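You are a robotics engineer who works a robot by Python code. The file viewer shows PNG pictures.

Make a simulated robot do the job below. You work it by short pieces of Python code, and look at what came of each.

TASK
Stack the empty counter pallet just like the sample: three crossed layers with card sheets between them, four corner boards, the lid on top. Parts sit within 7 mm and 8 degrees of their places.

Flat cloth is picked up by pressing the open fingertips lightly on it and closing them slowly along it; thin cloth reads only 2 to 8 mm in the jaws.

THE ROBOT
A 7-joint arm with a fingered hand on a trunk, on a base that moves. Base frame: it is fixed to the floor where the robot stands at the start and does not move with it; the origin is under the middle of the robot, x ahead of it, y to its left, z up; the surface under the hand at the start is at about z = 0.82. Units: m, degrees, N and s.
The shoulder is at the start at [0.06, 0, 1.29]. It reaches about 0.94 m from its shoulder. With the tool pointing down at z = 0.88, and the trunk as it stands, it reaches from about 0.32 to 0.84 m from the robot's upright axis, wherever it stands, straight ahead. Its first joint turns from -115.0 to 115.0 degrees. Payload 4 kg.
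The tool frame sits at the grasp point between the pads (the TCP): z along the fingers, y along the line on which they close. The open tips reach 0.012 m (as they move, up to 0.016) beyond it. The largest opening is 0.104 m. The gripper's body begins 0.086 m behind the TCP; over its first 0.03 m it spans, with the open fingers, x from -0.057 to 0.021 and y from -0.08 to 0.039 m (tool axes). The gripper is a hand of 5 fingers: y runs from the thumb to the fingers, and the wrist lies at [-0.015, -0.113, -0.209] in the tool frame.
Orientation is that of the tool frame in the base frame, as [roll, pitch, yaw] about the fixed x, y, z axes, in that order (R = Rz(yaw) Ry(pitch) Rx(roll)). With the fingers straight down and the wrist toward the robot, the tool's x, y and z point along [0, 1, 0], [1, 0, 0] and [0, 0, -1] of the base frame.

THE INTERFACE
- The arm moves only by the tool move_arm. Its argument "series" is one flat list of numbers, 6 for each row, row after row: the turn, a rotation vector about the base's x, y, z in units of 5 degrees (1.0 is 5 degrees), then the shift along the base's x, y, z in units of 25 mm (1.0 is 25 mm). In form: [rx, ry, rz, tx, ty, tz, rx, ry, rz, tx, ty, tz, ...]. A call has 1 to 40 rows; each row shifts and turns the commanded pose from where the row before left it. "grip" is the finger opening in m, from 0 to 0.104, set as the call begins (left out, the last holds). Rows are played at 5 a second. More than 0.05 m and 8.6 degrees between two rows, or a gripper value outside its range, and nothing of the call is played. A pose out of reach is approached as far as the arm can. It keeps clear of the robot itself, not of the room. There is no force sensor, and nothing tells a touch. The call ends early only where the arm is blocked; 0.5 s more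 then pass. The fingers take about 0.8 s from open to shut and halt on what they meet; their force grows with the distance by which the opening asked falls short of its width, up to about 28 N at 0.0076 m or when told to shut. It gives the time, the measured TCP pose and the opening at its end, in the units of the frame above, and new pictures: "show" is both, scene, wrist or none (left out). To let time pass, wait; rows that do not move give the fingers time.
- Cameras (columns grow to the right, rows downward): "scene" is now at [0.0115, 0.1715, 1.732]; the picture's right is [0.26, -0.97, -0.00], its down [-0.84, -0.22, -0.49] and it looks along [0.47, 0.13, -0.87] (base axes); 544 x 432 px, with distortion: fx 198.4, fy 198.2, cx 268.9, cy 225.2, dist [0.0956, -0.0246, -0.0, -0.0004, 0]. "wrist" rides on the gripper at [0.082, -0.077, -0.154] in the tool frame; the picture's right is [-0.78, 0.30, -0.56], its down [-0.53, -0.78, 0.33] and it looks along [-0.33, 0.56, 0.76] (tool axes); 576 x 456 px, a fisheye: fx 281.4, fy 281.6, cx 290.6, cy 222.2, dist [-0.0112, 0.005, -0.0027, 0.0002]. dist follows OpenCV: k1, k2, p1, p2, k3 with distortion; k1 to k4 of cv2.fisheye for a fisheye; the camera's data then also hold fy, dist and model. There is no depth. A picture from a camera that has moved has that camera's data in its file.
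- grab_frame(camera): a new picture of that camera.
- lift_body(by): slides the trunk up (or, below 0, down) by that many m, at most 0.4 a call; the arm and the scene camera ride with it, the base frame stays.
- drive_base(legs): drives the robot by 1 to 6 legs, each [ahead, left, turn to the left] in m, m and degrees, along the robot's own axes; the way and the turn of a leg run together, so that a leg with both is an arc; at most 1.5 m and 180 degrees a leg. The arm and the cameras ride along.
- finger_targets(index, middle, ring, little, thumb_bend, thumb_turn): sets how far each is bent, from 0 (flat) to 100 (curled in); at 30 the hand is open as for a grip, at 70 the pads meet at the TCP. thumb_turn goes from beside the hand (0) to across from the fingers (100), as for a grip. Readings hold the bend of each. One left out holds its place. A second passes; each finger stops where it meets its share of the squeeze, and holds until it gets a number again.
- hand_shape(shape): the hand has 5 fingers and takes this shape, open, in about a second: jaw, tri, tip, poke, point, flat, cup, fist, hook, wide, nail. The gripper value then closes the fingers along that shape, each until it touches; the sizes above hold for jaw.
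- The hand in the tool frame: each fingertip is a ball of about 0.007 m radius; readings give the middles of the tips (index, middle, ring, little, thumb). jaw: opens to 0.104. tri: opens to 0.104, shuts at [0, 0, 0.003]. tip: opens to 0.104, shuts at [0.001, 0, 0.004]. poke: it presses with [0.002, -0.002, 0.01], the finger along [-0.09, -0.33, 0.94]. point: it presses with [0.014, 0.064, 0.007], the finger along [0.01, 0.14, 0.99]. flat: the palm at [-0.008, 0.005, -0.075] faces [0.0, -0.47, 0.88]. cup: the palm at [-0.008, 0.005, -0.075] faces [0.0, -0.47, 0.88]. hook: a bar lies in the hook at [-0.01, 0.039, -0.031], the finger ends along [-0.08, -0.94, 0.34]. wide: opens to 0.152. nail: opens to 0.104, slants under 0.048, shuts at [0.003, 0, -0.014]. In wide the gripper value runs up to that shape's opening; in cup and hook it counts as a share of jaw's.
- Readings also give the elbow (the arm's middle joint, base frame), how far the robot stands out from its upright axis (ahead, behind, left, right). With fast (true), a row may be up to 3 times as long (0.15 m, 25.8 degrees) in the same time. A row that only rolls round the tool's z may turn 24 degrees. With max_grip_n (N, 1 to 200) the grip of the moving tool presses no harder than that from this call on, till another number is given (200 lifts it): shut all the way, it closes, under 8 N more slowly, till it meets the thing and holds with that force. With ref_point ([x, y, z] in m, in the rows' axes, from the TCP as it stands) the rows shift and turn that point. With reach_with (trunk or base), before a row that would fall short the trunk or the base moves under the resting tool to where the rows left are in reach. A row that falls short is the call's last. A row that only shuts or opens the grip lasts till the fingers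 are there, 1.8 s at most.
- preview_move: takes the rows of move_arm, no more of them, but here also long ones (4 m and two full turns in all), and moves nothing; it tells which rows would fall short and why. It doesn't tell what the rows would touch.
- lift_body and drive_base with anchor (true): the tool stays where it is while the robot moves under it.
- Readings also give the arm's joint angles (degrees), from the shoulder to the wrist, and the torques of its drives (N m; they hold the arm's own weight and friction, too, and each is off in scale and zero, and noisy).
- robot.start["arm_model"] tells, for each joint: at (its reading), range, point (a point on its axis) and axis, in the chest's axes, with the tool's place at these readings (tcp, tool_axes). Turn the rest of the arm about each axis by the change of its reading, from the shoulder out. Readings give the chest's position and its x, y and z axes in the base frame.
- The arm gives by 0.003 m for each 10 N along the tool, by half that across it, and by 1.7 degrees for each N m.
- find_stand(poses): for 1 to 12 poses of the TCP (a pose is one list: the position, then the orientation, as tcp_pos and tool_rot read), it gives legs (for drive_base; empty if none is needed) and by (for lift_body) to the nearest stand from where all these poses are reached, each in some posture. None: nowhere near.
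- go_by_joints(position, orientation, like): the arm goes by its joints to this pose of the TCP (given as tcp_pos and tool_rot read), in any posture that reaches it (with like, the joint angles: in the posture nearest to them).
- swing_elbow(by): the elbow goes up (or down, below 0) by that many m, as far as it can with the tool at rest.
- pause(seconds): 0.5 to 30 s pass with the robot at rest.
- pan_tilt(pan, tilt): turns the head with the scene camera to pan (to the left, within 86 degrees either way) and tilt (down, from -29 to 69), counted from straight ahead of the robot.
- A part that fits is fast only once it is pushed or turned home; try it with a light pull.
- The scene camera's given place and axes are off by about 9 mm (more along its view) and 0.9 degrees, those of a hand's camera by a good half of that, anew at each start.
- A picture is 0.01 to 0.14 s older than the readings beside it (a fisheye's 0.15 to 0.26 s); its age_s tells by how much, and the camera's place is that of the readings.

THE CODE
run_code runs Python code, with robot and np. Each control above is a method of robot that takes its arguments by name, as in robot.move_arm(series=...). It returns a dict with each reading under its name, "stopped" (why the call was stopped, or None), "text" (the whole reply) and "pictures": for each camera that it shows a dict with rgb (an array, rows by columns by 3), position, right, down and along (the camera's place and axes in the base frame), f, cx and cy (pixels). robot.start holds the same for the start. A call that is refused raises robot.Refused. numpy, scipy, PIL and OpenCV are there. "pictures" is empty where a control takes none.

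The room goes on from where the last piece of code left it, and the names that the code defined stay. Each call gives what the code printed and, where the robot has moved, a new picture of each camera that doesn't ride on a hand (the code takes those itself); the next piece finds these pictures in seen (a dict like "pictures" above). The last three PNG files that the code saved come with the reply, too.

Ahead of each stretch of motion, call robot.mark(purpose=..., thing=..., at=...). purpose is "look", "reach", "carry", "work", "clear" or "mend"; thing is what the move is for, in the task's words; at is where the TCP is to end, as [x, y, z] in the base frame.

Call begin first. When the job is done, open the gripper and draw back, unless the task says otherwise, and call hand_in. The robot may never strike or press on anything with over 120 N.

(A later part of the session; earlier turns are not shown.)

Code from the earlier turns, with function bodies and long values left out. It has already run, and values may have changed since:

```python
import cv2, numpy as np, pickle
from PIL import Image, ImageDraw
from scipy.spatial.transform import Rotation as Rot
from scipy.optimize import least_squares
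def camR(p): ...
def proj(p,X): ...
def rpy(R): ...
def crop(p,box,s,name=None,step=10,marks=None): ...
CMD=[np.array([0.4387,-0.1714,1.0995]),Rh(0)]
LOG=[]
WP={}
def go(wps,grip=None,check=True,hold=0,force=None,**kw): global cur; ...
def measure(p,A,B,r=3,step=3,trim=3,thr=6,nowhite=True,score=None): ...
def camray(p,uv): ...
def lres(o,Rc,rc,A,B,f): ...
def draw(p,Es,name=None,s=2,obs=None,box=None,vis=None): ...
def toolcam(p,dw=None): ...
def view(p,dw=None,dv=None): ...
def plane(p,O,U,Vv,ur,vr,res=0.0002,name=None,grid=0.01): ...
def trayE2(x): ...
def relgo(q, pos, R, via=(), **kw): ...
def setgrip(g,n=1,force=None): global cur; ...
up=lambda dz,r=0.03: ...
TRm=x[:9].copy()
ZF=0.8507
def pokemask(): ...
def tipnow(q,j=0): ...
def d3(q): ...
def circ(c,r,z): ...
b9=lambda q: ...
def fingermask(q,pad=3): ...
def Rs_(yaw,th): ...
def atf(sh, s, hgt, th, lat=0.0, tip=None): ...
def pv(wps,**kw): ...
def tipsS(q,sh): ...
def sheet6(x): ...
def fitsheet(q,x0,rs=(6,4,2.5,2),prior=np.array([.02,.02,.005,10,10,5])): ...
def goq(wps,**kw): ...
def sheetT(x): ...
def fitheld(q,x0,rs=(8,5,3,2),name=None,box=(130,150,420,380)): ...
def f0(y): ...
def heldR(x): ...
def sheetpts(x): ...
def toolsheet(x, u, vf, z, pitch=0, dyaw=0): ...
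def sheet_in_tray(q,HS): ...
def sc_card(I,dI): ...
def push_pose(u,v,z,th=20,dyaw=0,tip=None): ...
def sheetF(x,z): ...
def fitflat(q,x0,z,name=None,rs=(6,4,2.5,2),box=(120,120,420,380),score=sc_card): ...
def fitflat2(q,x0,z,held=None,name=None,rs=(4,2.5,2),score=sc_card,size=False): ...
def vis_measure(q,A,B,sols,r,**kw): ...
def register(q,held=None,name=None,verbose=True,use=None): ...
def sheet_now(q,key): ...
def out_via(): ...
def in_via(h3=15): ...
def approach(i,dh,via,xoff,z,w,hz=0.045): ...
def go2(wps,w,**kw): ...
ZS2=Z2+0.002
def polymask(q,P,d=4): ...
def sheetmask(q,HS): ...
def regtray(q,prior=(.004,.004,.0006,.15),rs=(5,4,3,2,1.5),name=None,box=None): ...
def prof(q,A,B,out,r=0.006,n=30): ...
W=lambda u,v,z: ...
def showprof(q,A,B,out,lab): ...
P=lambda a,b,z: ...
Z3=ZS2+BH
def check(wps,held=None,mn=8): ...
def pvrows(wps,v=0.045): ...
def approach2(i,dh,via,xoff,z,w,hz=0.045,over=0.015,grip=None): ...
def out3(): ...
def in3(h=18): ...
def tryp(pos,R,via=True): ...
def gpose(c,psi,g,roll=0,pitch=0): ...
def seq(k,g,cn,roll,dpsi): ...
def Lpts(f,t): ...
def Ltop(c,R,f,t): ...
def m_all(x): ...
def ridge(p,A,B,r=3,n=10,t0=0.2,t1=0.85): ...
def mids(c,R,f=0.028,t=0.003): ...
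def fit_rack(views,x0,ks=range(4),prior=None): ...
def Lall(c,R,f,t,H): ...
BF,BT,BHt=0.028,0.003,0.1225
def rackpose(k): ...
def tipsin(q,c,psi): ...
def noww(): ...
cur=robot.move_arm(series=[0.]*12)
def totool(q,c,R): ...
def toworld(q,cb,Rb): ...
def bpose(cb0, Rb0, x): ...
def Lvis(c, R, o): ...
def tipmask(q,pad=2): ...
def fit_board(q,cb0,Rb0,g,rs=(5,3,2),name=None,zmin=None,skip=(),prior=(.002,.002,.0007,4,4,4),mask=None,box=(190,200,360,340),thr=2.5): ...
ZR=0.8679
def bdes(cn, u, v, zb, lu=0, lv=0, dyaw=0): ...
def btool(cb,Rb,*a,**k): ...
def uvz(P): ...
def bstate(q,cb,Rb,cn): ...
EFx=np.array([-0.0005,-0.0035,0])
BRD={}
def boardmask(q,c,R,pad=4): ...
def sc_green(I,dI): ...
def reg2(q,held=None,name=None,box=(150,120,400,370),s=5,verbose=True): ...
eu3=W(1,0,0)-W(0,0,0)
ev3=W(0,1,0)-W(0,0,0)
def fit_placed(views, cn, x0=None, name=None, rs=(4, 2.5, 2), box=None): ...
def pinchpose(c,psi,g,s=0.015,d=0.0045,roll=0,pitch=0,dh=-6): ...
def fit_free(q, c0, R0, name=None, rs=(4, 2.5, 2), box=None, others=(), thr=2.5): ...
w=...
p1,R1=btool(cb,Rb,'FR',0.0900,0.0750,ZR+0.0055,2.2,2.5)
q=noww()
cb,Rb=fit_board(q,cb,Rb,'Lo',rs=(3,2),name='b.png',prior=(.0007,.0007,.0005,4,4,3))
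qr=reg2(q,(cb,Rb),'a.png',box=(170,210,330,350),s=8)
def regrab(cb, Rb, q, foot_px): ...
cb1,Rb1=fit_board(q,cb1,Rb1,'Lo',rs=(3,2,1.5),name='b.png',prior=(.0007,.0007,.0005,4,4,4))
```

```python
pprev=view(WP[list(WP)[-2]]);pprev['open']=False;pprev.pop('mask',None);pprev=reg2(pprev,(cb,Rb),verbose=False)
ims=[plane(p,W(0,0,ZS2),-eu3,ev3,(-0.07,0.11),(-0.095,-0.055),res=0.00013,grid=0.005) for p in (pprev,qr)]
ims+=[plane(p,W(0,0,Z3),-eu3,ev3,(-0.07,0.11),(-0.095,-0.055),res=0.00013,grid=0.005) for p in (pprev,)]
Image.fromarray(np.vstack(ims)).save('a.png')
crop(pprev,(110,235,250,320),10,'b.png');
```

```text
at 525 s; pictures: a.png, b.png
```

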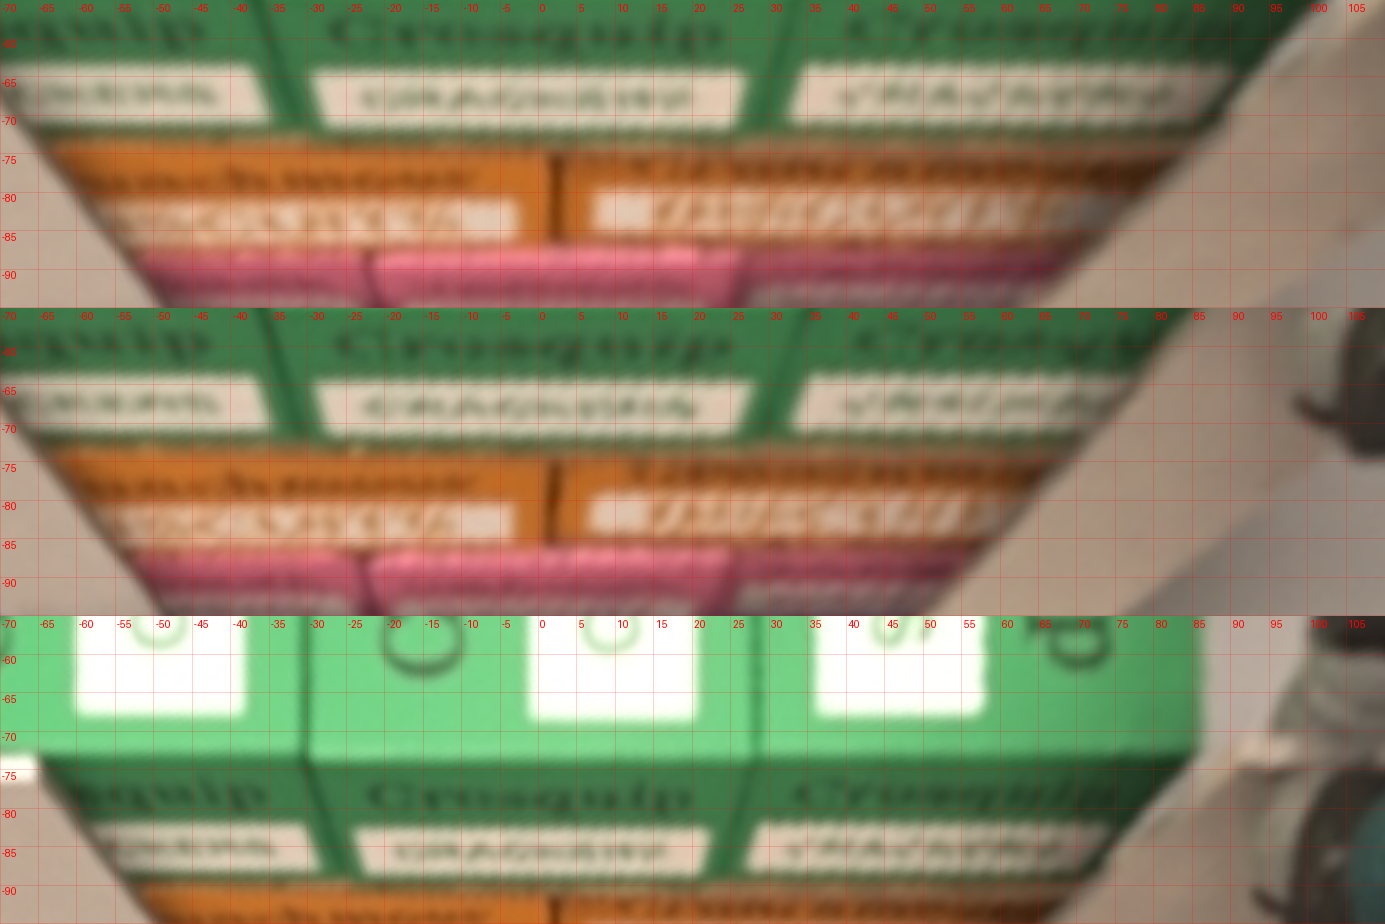

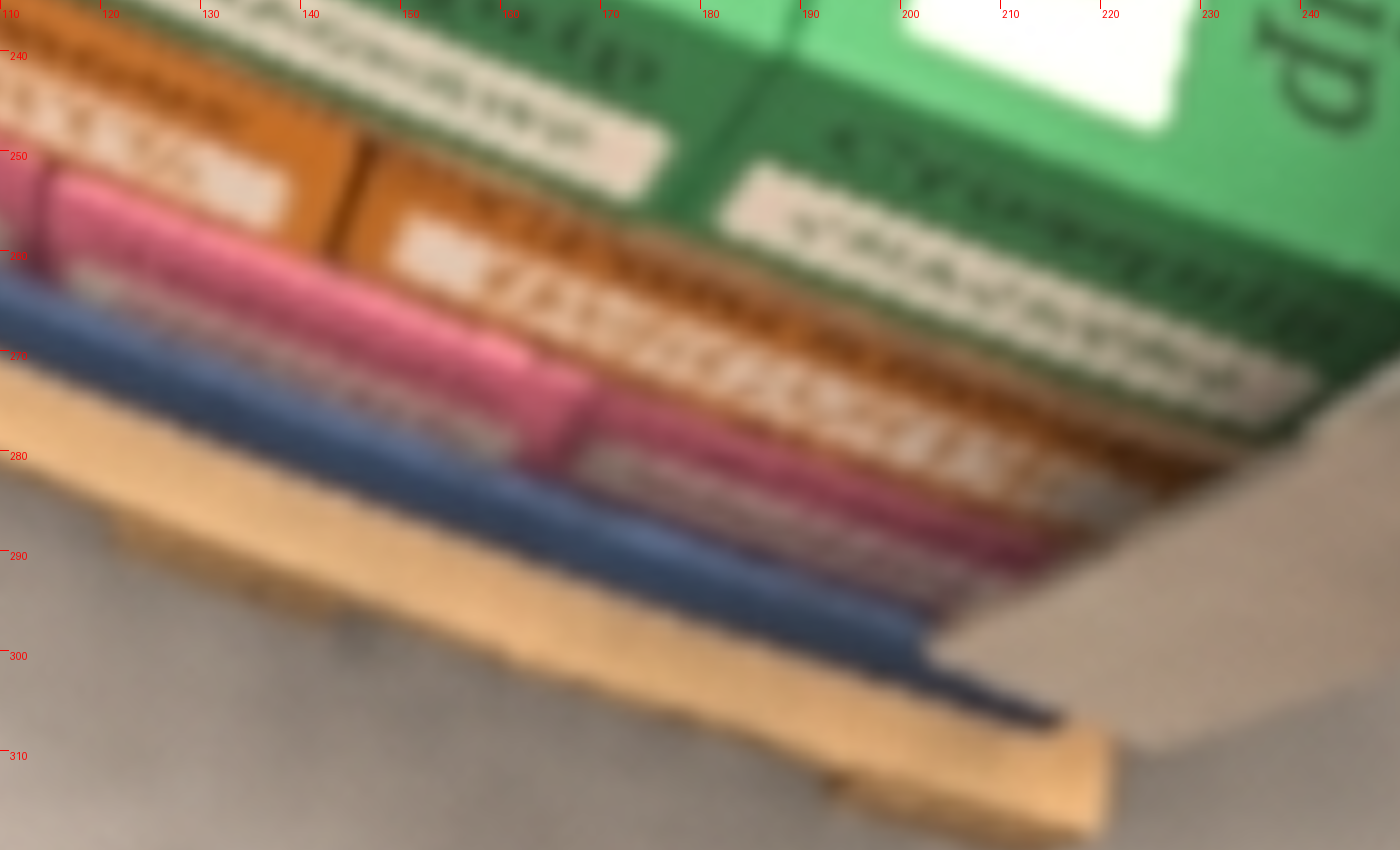

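```python
cbf,Rbf=regrab(cb1,Rb1,pprev,np.array([190+260/7,200+767/7]))
cbf,Rbf=fit_board(pprev,cbf,Rbf,'Lo',rs=(3,2,1.5),prior=(.0005,.0005,.0004,4,4,2));bstate(pprev,cbf,Rbf,'FR')
p1,R1=btool(cbf,Rbf,'FR',0.0945,0.0745,ZR+0.0055,2.2,3.8)
relgo(qr,p1,R1,v=0.004,v0=0.004,v1=0.003,hold=3)
q=noww()
def fit_multi(q,c0s,g,**k):
    # try several starts, keep the one with most edge support
    import io,contextlib
    best=None;t=toolcam(q);t['mask']=tipmask(q)
    for c0,R0 in c0s:
        with contextlib.redirect_stdout(io.StringIO()): c,R=fit_board(q,c0,R0,g,**k)
        sc=0
        for A,B,n in Lvis(c,R,t['position']):
            if n in k.get('skip',()): continue
            uv=measure(t,c+R@A,c+R@B,r=1.5,step=2.5,trim=2,thr=3,nowhite=False)
            if len(uv): sc+=(np.abs(lres(t['position'],camR(t),camray(t,uv),c+R@A,c+R@B,t['f']))<0.6).sum()*(2 if n[0]=='b' else 1)
        if best is None or sc>best[0]: best=(sc,c,R)
    return best[1:]
def starts(q,cb,Rb,A=(-3,0,3),B=(-3,0,3)):
    mid=q['tips'][[0,4]].mean(0);o=[]
    for a in A:
        for b in B:
            Rr=Rot.from_rotvec(Rb@np.array([a,b,0.]),degrees=True).as_matrix();o.append((mid+Rr@(cb-mid),Rr@Rb))
    return o
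PR=(.0006,.0006,.0005,4,4,2.5)
cb,Rb=fit_multi(q,starts(q,cbf,Rbf,(-1.5,0,1.5),(-2,0,2,4)),'Lo',rs=(3,2),prior=PR)
cb,Rb=fit_board(q,cb,Rb,'Lo',rs=(2,1.5),name='b.png',prior=PR);qr=reg2(q,(cb,Rb),verbose=False);bstate(qr,cb,Rb,'FR');bstate(qr,cbf,Rbf,'FR');
```

```text
fit [ 0.04 -0.32  0.13  0.05  0.02 -0.9 ] pinch at [ 2.  16.  -5.4] t1:2/-0.0 v0:16/-0.0 v2:15/0.3 v4:21/-0.1 b5:8/-0.0
foot [101.6  86.7 880.5] ends [101.9  58.7 881.3] [ 73.6  86.3 881.3] top [ 104.8   90.  1002.9] dyaw -0.7 tips z [998.5 997.4]
t 526.7 tcp [ 0.7439 -0.1414  0.993 ] err mm [-0.3 -5.  -1.2] rot err [ 0.25 -0.44 -0.19] w 0.0 stopped None
fit [-0.12  0.06  0.09  0.13  0.06 -0.33] pinch at [ 1.9 15.  -5.3] v0:19/0.4 v2:20/-0.1 v4:26/-0.2 b5:7/0.0
foot [ 90.4  81.7 872.4] ends [ 89.5  53.7 872.5] [ 62.5  82.6 874.5] top [ 99.7  81.7 994.5] dyaw 1.8 tips z [990.6 990.1]
foot [ 95.1  74.4 872.3] ends [ 95.1  46.4 874.2] [ 67.1  74.4 873.5] top [100.   82.7 994.4] dyaw -0.1 tips z [990.6 990.1]
at 527 s; pictures: scene, b.png
```

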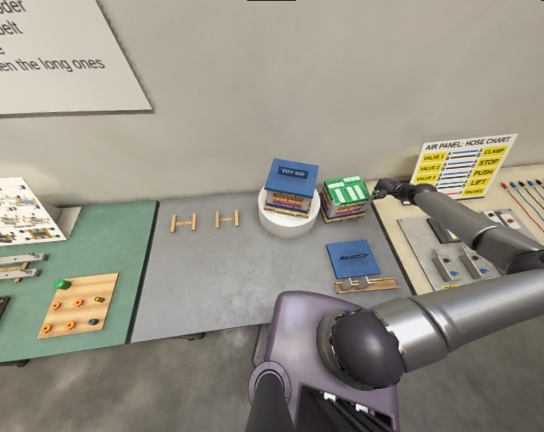

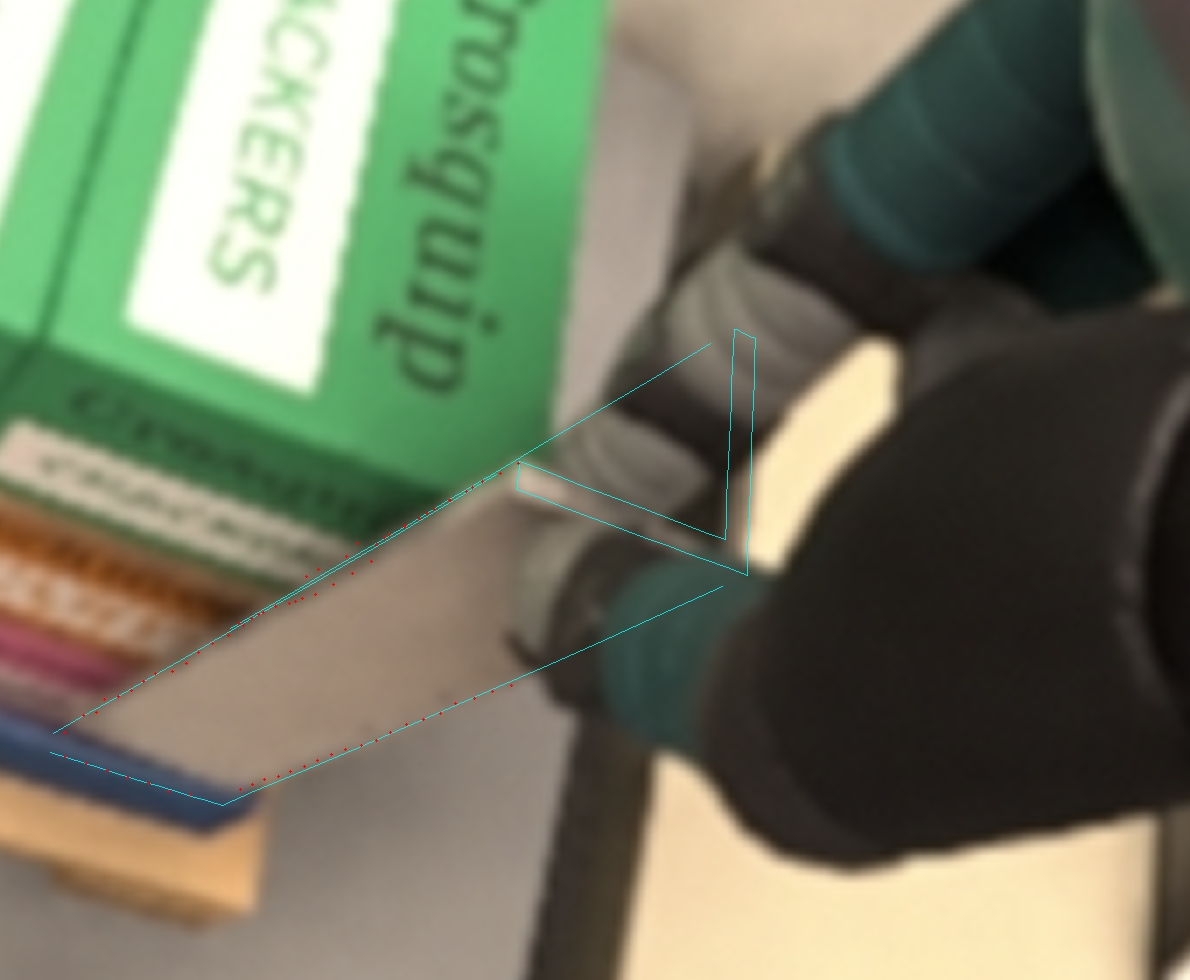

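```python
cb,Rb=regrab(cbf,Rbf,q,np.array([190+245/7,200+790/7]))
cb,Rb=fit_board(q,cb,Rb,'Lo',rs=(1.5,1.2),name='b.png',prior=PR);bstate(qr,cb,Rb,'FR');crop(q,(185,280,250,325),18,'a.png');
```

```text
fit [ 0.58  0.33  0.09 -0.61  0.01  0.92] pinch at [ 1.9 15.  -4.6] t1:2/-0.0 v0:18/0.0 v2:15/0.2 v4:22/-0.1 b5:8/0.0
foot [ 94.5  77.8 872. ] ends [ 94.   49.8 873. ] [ 66.5  78.2 873.1] top [ 99.5  82.2 994.3] dyaw 0.9 tips z [990.6 990.1]
at 527 s; pictures: b.png, a.png
```

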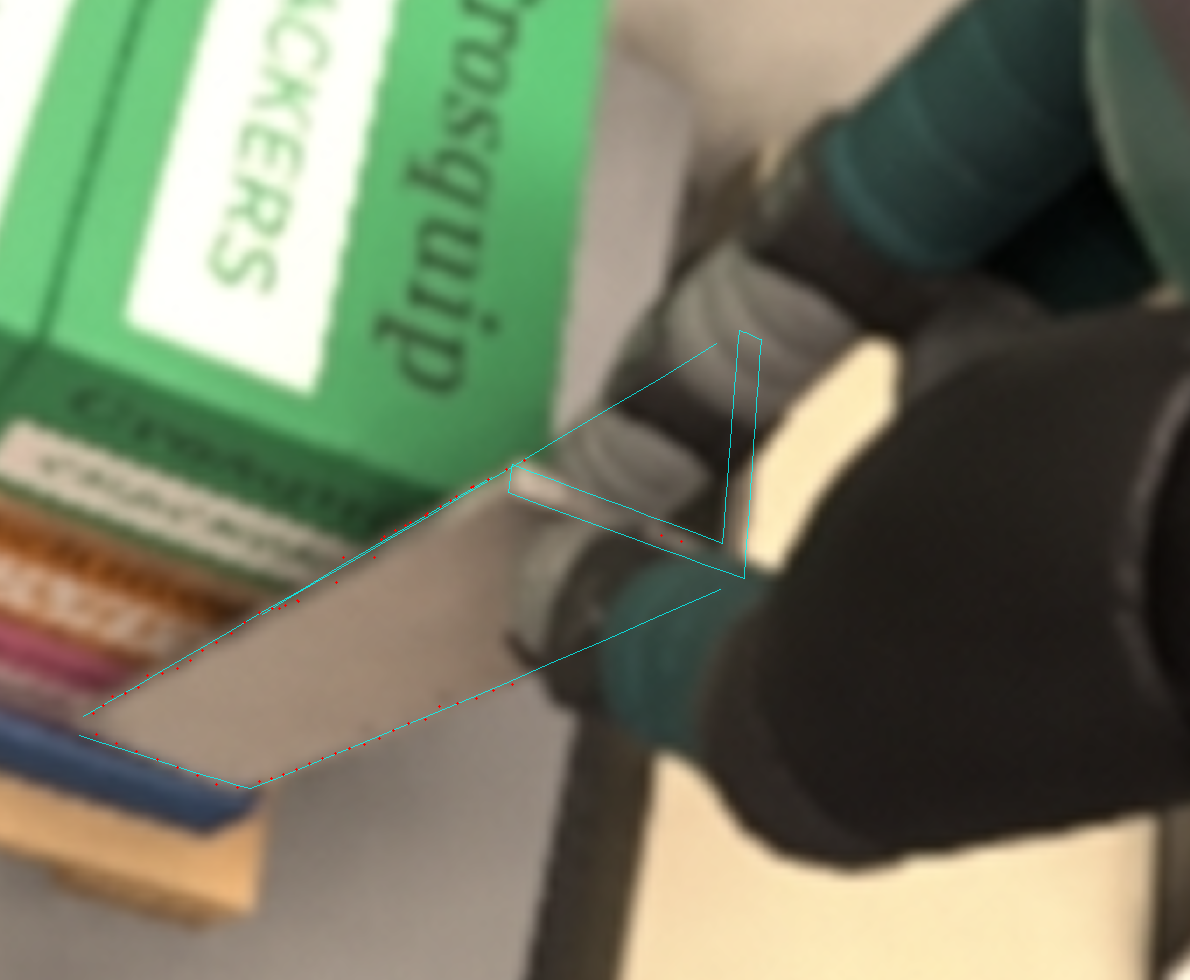

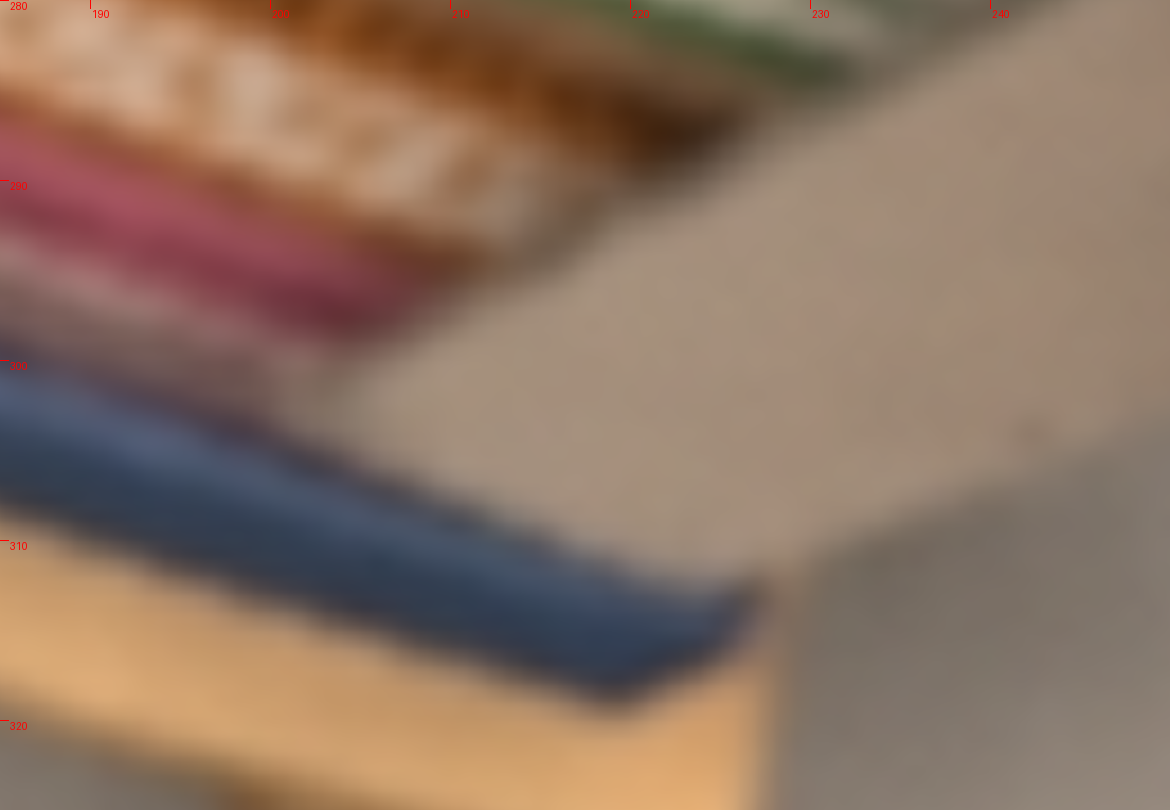

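```python
pa,Ra=btool(cbf,Rbf,'FR',0.0940,0.0725,ZR+0.0045,2.2,5.8)
p1,R1=btool(cbf,Rbf,'FR',0.0900,0.0725,ZR+0.0045,2.6,5.8)
relgo(qr,p1,R1,via=[(pa,Ra,0.0005)],v=0.003,v0=0.003,v1=0.003,hold=3)
q=noww();qr=reg2(q,(cb,Rb),verbose=False);crop(q,(185,265,265,325),15,'a.png');bstate(qr,cbf,Rbf,'FR')
cb,Rb=fit_board(q,cb,Rb,'Lo',rs=(2.5,1.5,1.2),name='b.png',prior=PR);bstate(qr,cb,Rb,'FR');
```

```text
t 528.4 tcp [ 0.7406 -0.1371  0.9947] err mm [ 0.3 -3.8  0.6] rot err [ 0.12 -0.36 -0.29] w 0.0 stopped None
foot [ 90.   71.8 873.6] ends [ 90.1  44.  876.3] [ 62.   71.8 874.8] top [ 95.6  84.  995.3] dyaw -0.2 tips z [991.9 990.9]
fit [ 0.42  0.34 -0.06 -1.18  0.82  1.77] pinch at [ 2.1 14.7 -4.4] v0:15/-0.9 v2:14/0.4 v4:15/0.0 b5:8/-0.0
foot [ 91.6  76.5 873.1] ends [ 90.3  48.5 874.6] [ 63.6  77.8 873.7] top [ 94.7  83.  995.4] dyaw 2.6 tips z [991.9 990.9]
at 528 s; pictures: scene, a.png, b.png
```

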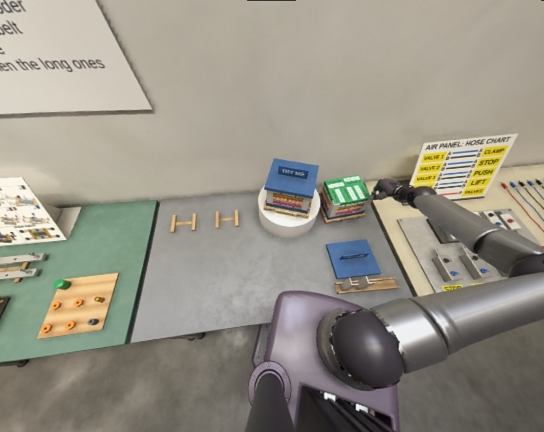

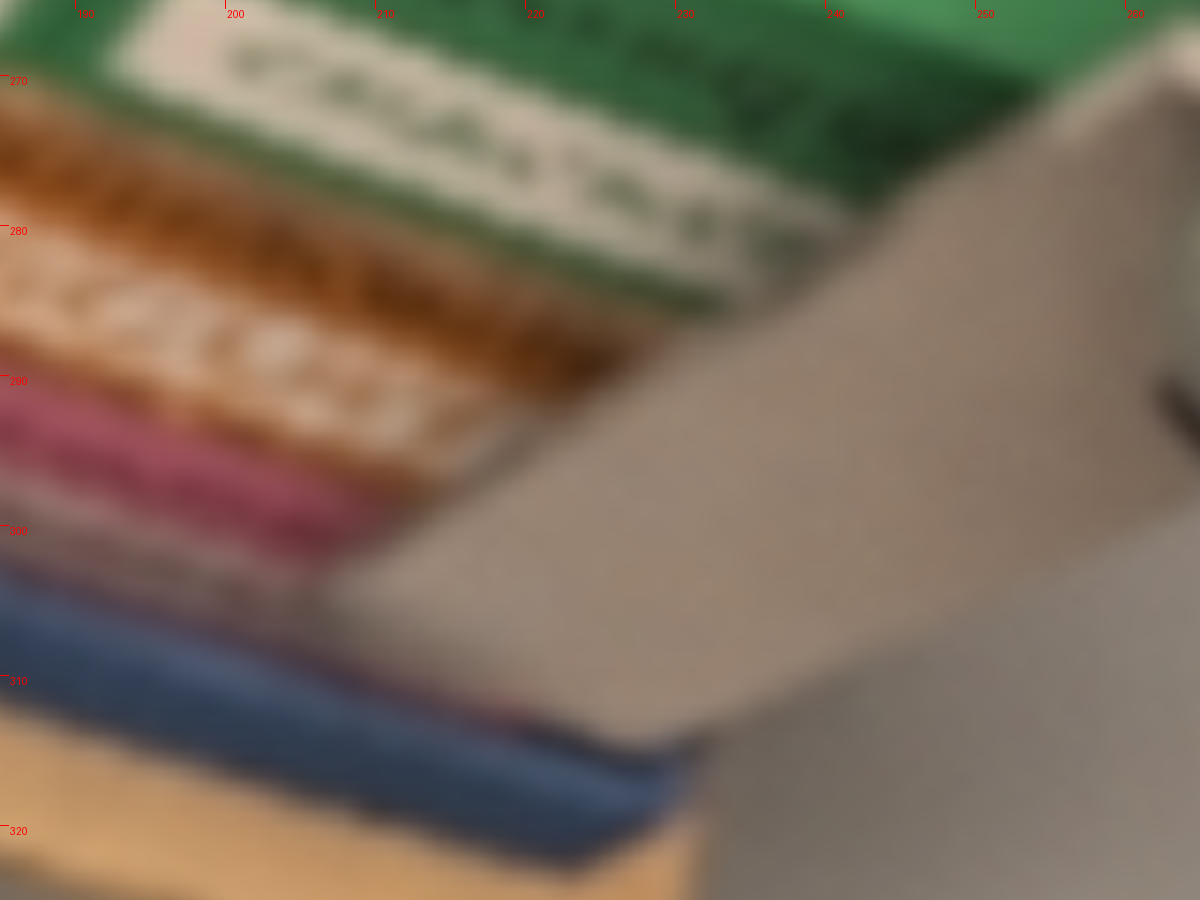

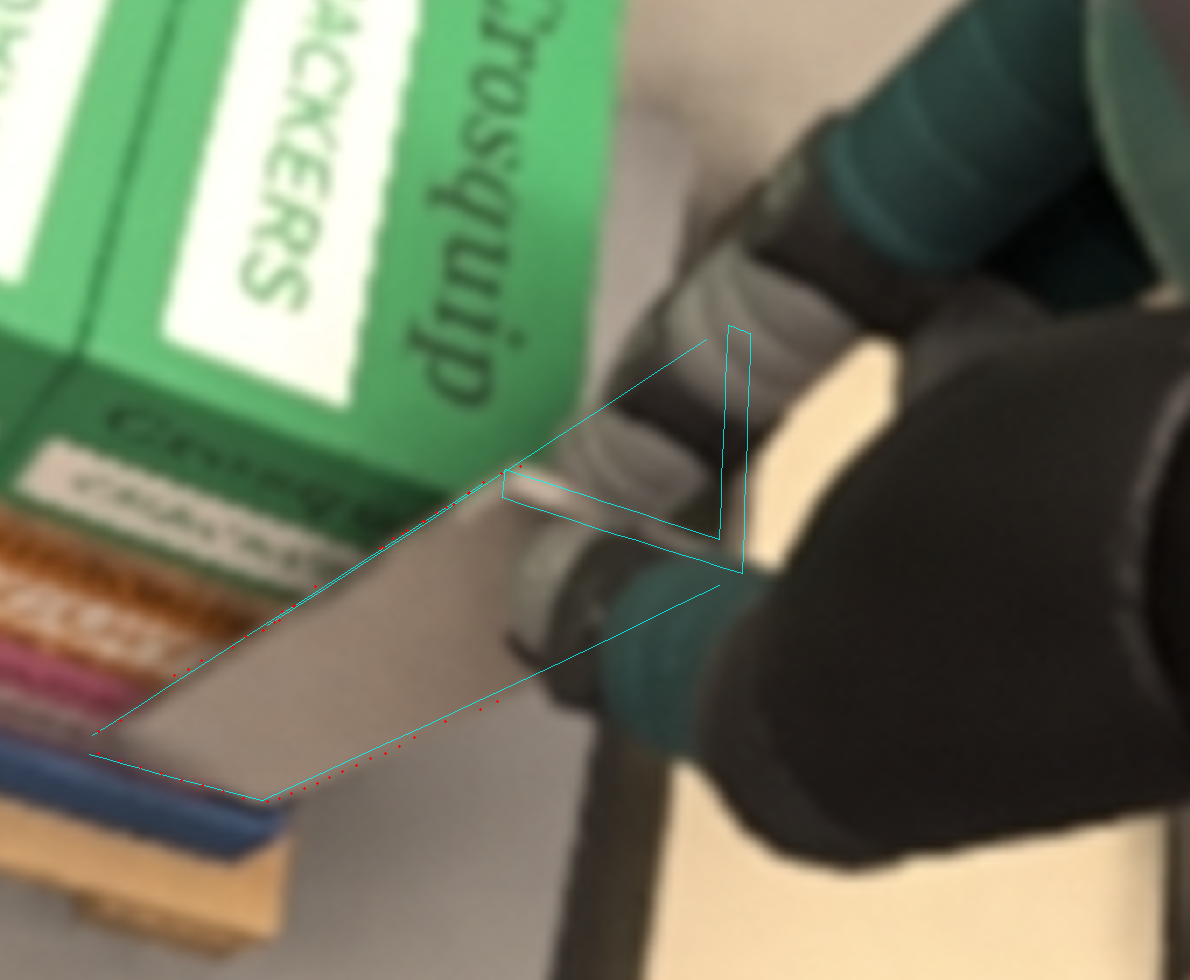

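```python
cb,Rb=regrab(cbf,Rbf,q,np.array([228.3,314.7]));bstate(qr,cb,Rb,'FR');c,R=toworld(qr,cb,Rb)
ET=trayE2(TRm)
draw(qr,ET[:16]+[(c+R@A,c+R@B) for A,B,n in Lvis(c,R,qr['position'])],'a.png',20,None,(195,290,250,335));
```

```text
foot [ 92.5  76.7 873.5] ends [ 92.5  48.7 875.1] [ 64.5  76.7 874.2] top [ 95.5  83.8 995.8] dyaw -0.1 tips z [991.9 990.9]
at 528 s; pictures: a.png
```

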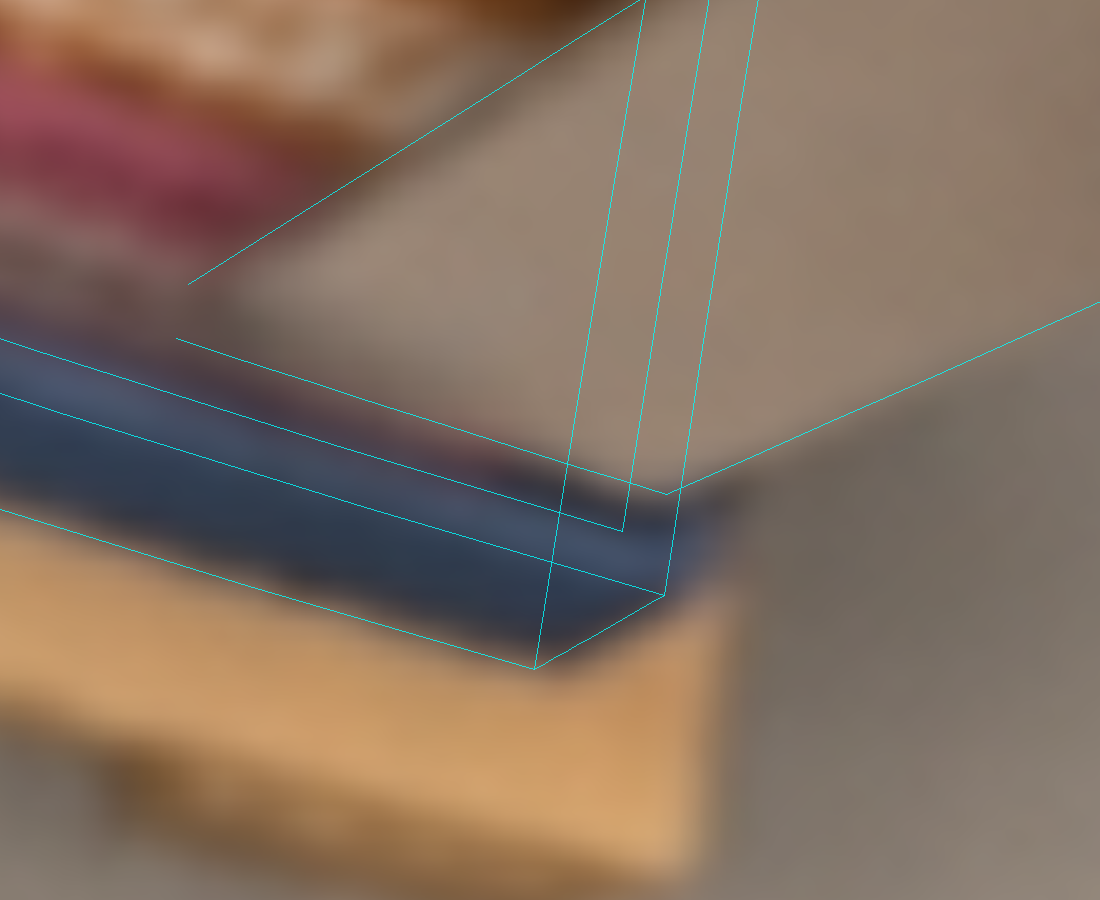

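```python
go([(CMD[0]-[0,0,0.0092],CMD[1])],v=0.003,v0=0.003,v1=0.002,hold=3)
q=noww();qr=reg2(q,(cb,Rb),verbose=False);crop(q,(185,255,300,330),11,'a.png');bstate(qr,cb,Rb,'FR');print(q['tips'][[0,4]],cur['joint torques'],LOG[-2][2]['joint torques'])
```

```text
t 529.9 tcp [ 0.7394 -0.1374  0.9854] err mm [-0.9 -4.1  0.5] rot err [ 0.12 -0.36 -0.19] w 0.0 stopped None
foot [ 92.5  77.2 864.5] ends [ 92.5  49.2 866.1] [ 64.5  77.2 865.1] top [ 95.3  84.4 986.7] dyaw -0.1 tips z [982.8 981.9]
[[ 0.0024  0.0046  0.0043]
 [ 0.0012 -0.0092  0.0026]] [0.04, -24.76, 6.62, -1.12, 0.04, -1.2, -0.02] [-0.62, -26.27, 6.34, -1.67, 0.06, -1.31, -0.01]
at 530 s; pictures: scene, a.png
```

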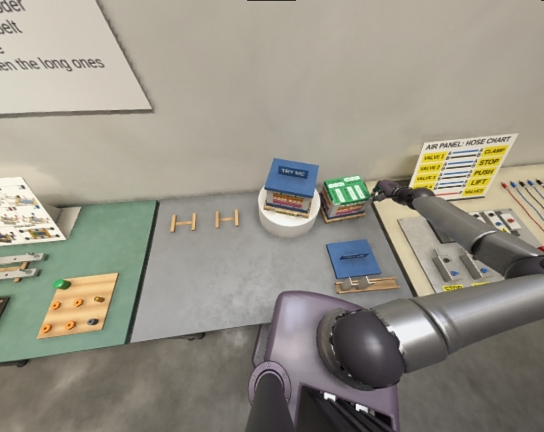

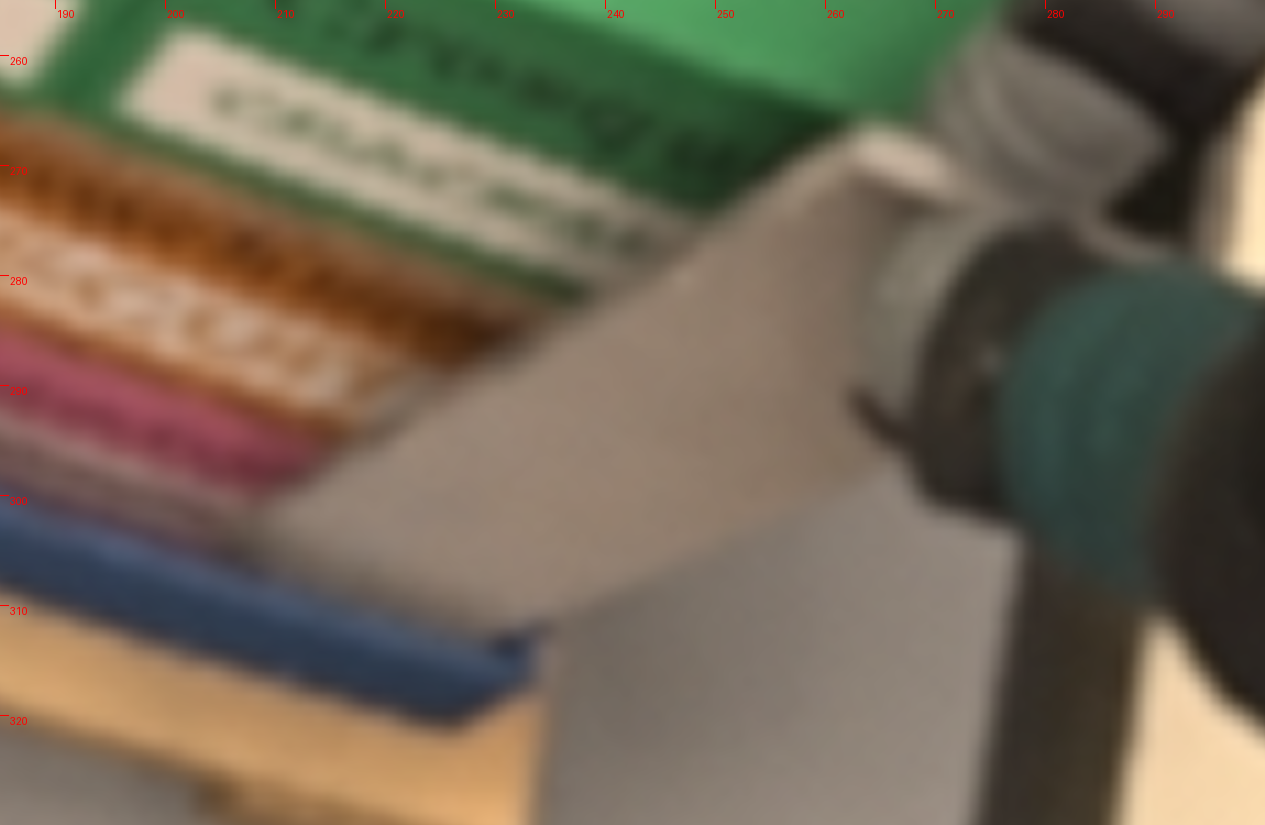

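```python
robot.mark(purpose='clear',thing='corner board',at=[float(a) for a in CMD[0]+[0,0,0.05]])
setgrip(0.007,n=3)
q=noww();q1=reg2(q,(cb,Rb),verbose=False);draw(q1,Ltop(*toworld(q1,cb,Rb),BF,BT)+Ltop(*bdes('FR',0.092,0.077,ZF),BF,BT),'a.png',7,None,(190,200,360,340));
```

```text
t 536.0 tcp [ 0.7394 -0.1373  0.9851] err mm [-0.9 -4.   0.2] rot err [ 0.12 -0.36 -0.19] w 0.0 stopped None
[68.0, 100.0, 100.0, 100.0, 66.0, 100.0] [[0.0023, 0.0031, 0.0042], [-0.0089, -0.002, -0.0597], [-0.0252, -0.0048, -0.0657], [-0.0369, -0.0051, -0.0705], [0.0011, -0.0143, 0.0028]]
at 536 s; pictures: scene, a.png
```

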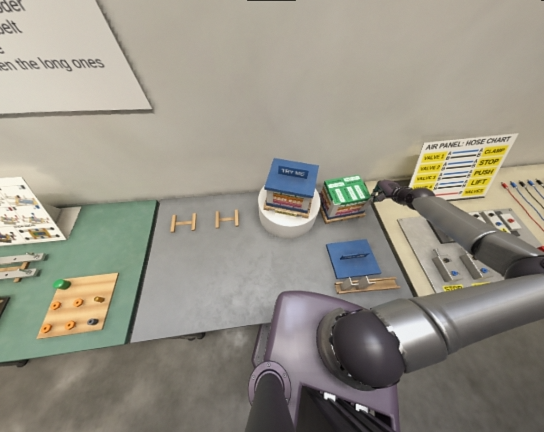

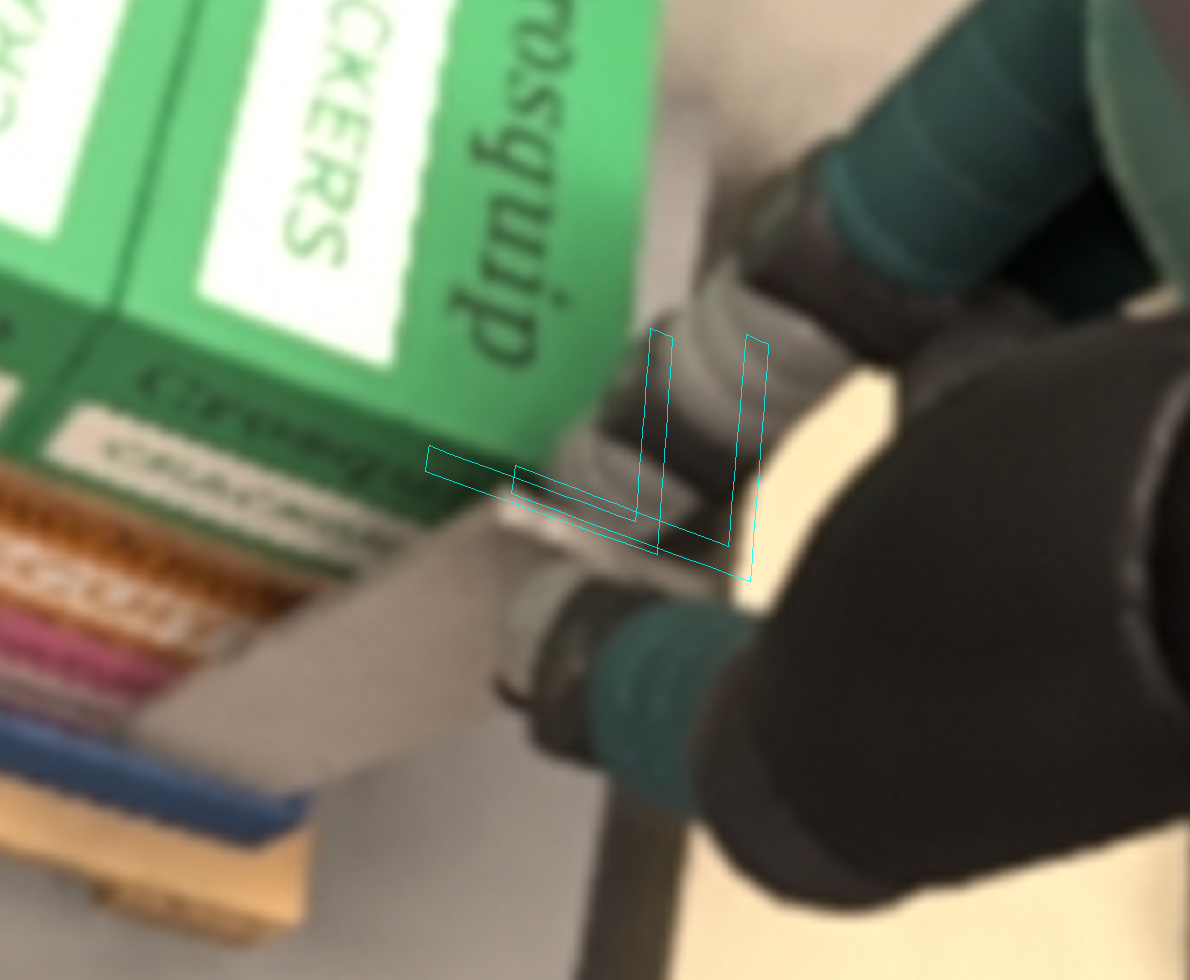

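```python
setgrip(0.013,n=1,force=200)
cur=robot.move_arm(series=[0.]*12);print(cur['fingertips'],cur['gripper_width'])
q=noww();q1=reg2(q,(cb,Rb),verbose=False);draw(q1,Ltop(*bdes('FR',0.092,0.077,ZF),BF,BT),'a.png',7,None,(190,200,360,340));
```

```text
t 539.2 tcp [ 0.7393 -0.1373  0.9851] err mm [-1.  -4.   0.2] rot err [ 0.12 -0.36 -0.19] w 0.0128 stopped None
[64.0, 94.0, 95.0, 97.0, 65.0, 100.0] [[0.0019, 0.0143, 0.0042], [-0.0088, -0.0041, -0.0481], [-0.0247, -0.0071, -0.056], [-0.036, -0.0077, -0.0611], [-0.0007, -0.0151, 0.0026]]
[[0.0019, 0.0143, 0.0042], [-0.0086, -0.0037, -0.0481], [-0.0247, -0.0071, -0.056], [-0.036, -0.0077, -0.0611], [-0.0007, -0.0151, 0.0026]] 0.0128
at 540 s; pictures: scene, a.png
```

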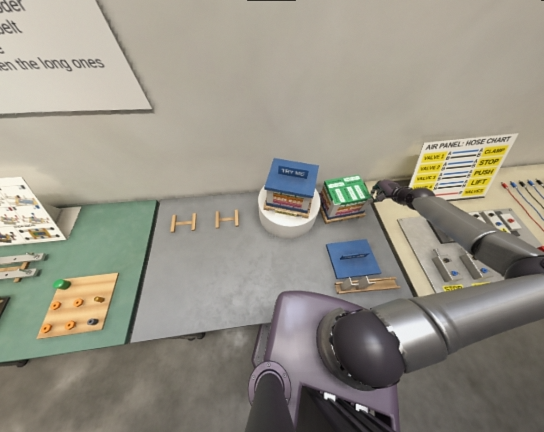

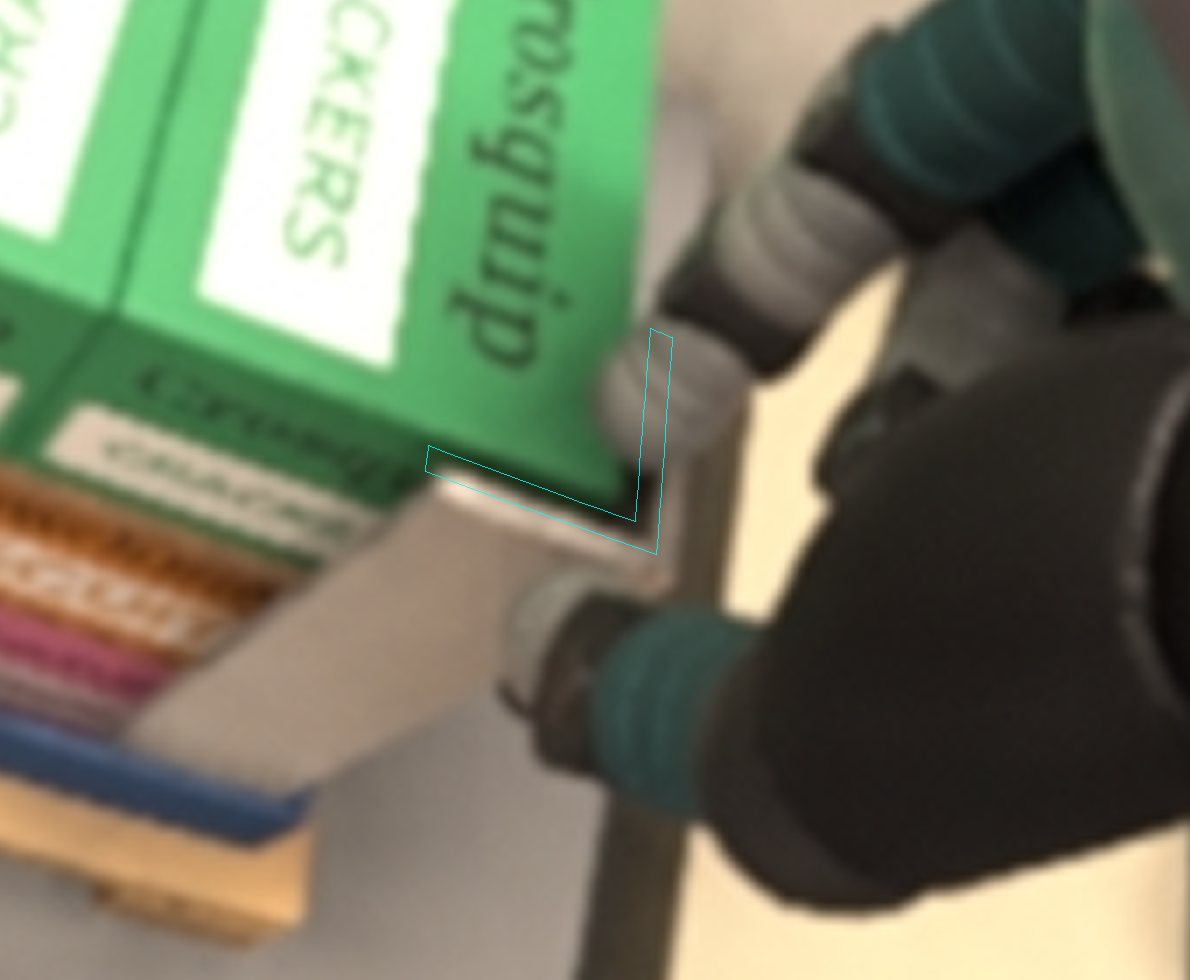

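```python
go([up(0.02,0.015),(CMD[0]+[-0.035,-0.02,0.05],CMD[1])],v=0.025,v0=0.008,v1=0.012,hold=2)
q2=noww();BRD['FR']=bdes('FR',0.092,0.077,ZF,1.2,1.2);q2=reg2(q2,name='b.png',box=(60,120,400,400),s=4);q1=reg2(q,verbose=False)
BRD['FR']=fit_placed([q1,q2],'FR',[0.0925,0.0768,ZF,1.2,1.2,0],'a.png')
```

```text
t 541.0 tcp [ 0.7058 -0.1553  1.0347] err mm [ 0.5 -2.  -0.2] rot err [ 0.15 -0.46 -0.1 ] w 0.0128 stopped None
reg [-1.78  1.81  0.78  0.02] otF:28/-0.0 obF:31/0.0 itF:5/-0.5 b8:4/-0.1 b8:18/-0.3 b8:5/-1.1 b8:18/-0.5 b11:4/-0.5 b11:18/-0.4 b11:5/-0.8 b11:18/-0.2 b2:4/0.2 b2:17/0.1 b2:5/0.9 b2:17/0.5 b12:20/0.8 b12:19/-0.1 b6:18/-0.1 b6:19/-0.6 g8:14/0.5 g11:19/1.3 g2:9/1.4 g2:15/-0.0 g12:20/-0.8 g12:9/0.2 g6:8/0.0 g6:20/-0.5
FR foot,lean,yaw [ 93.2  76.5 849.1   1.2   0.7   1.3] sd z 0.9 top [-95.7 -77.9 971.5] t0:4/-0.0 t1:8/-0.2 v0:13/0.0 v4:14/-1.0 t0:8/0.1 t1:10/0.1 v0:17/0.2 v4:9/-0.3
at 541 s; pictures: scene, b.png, a.png
```

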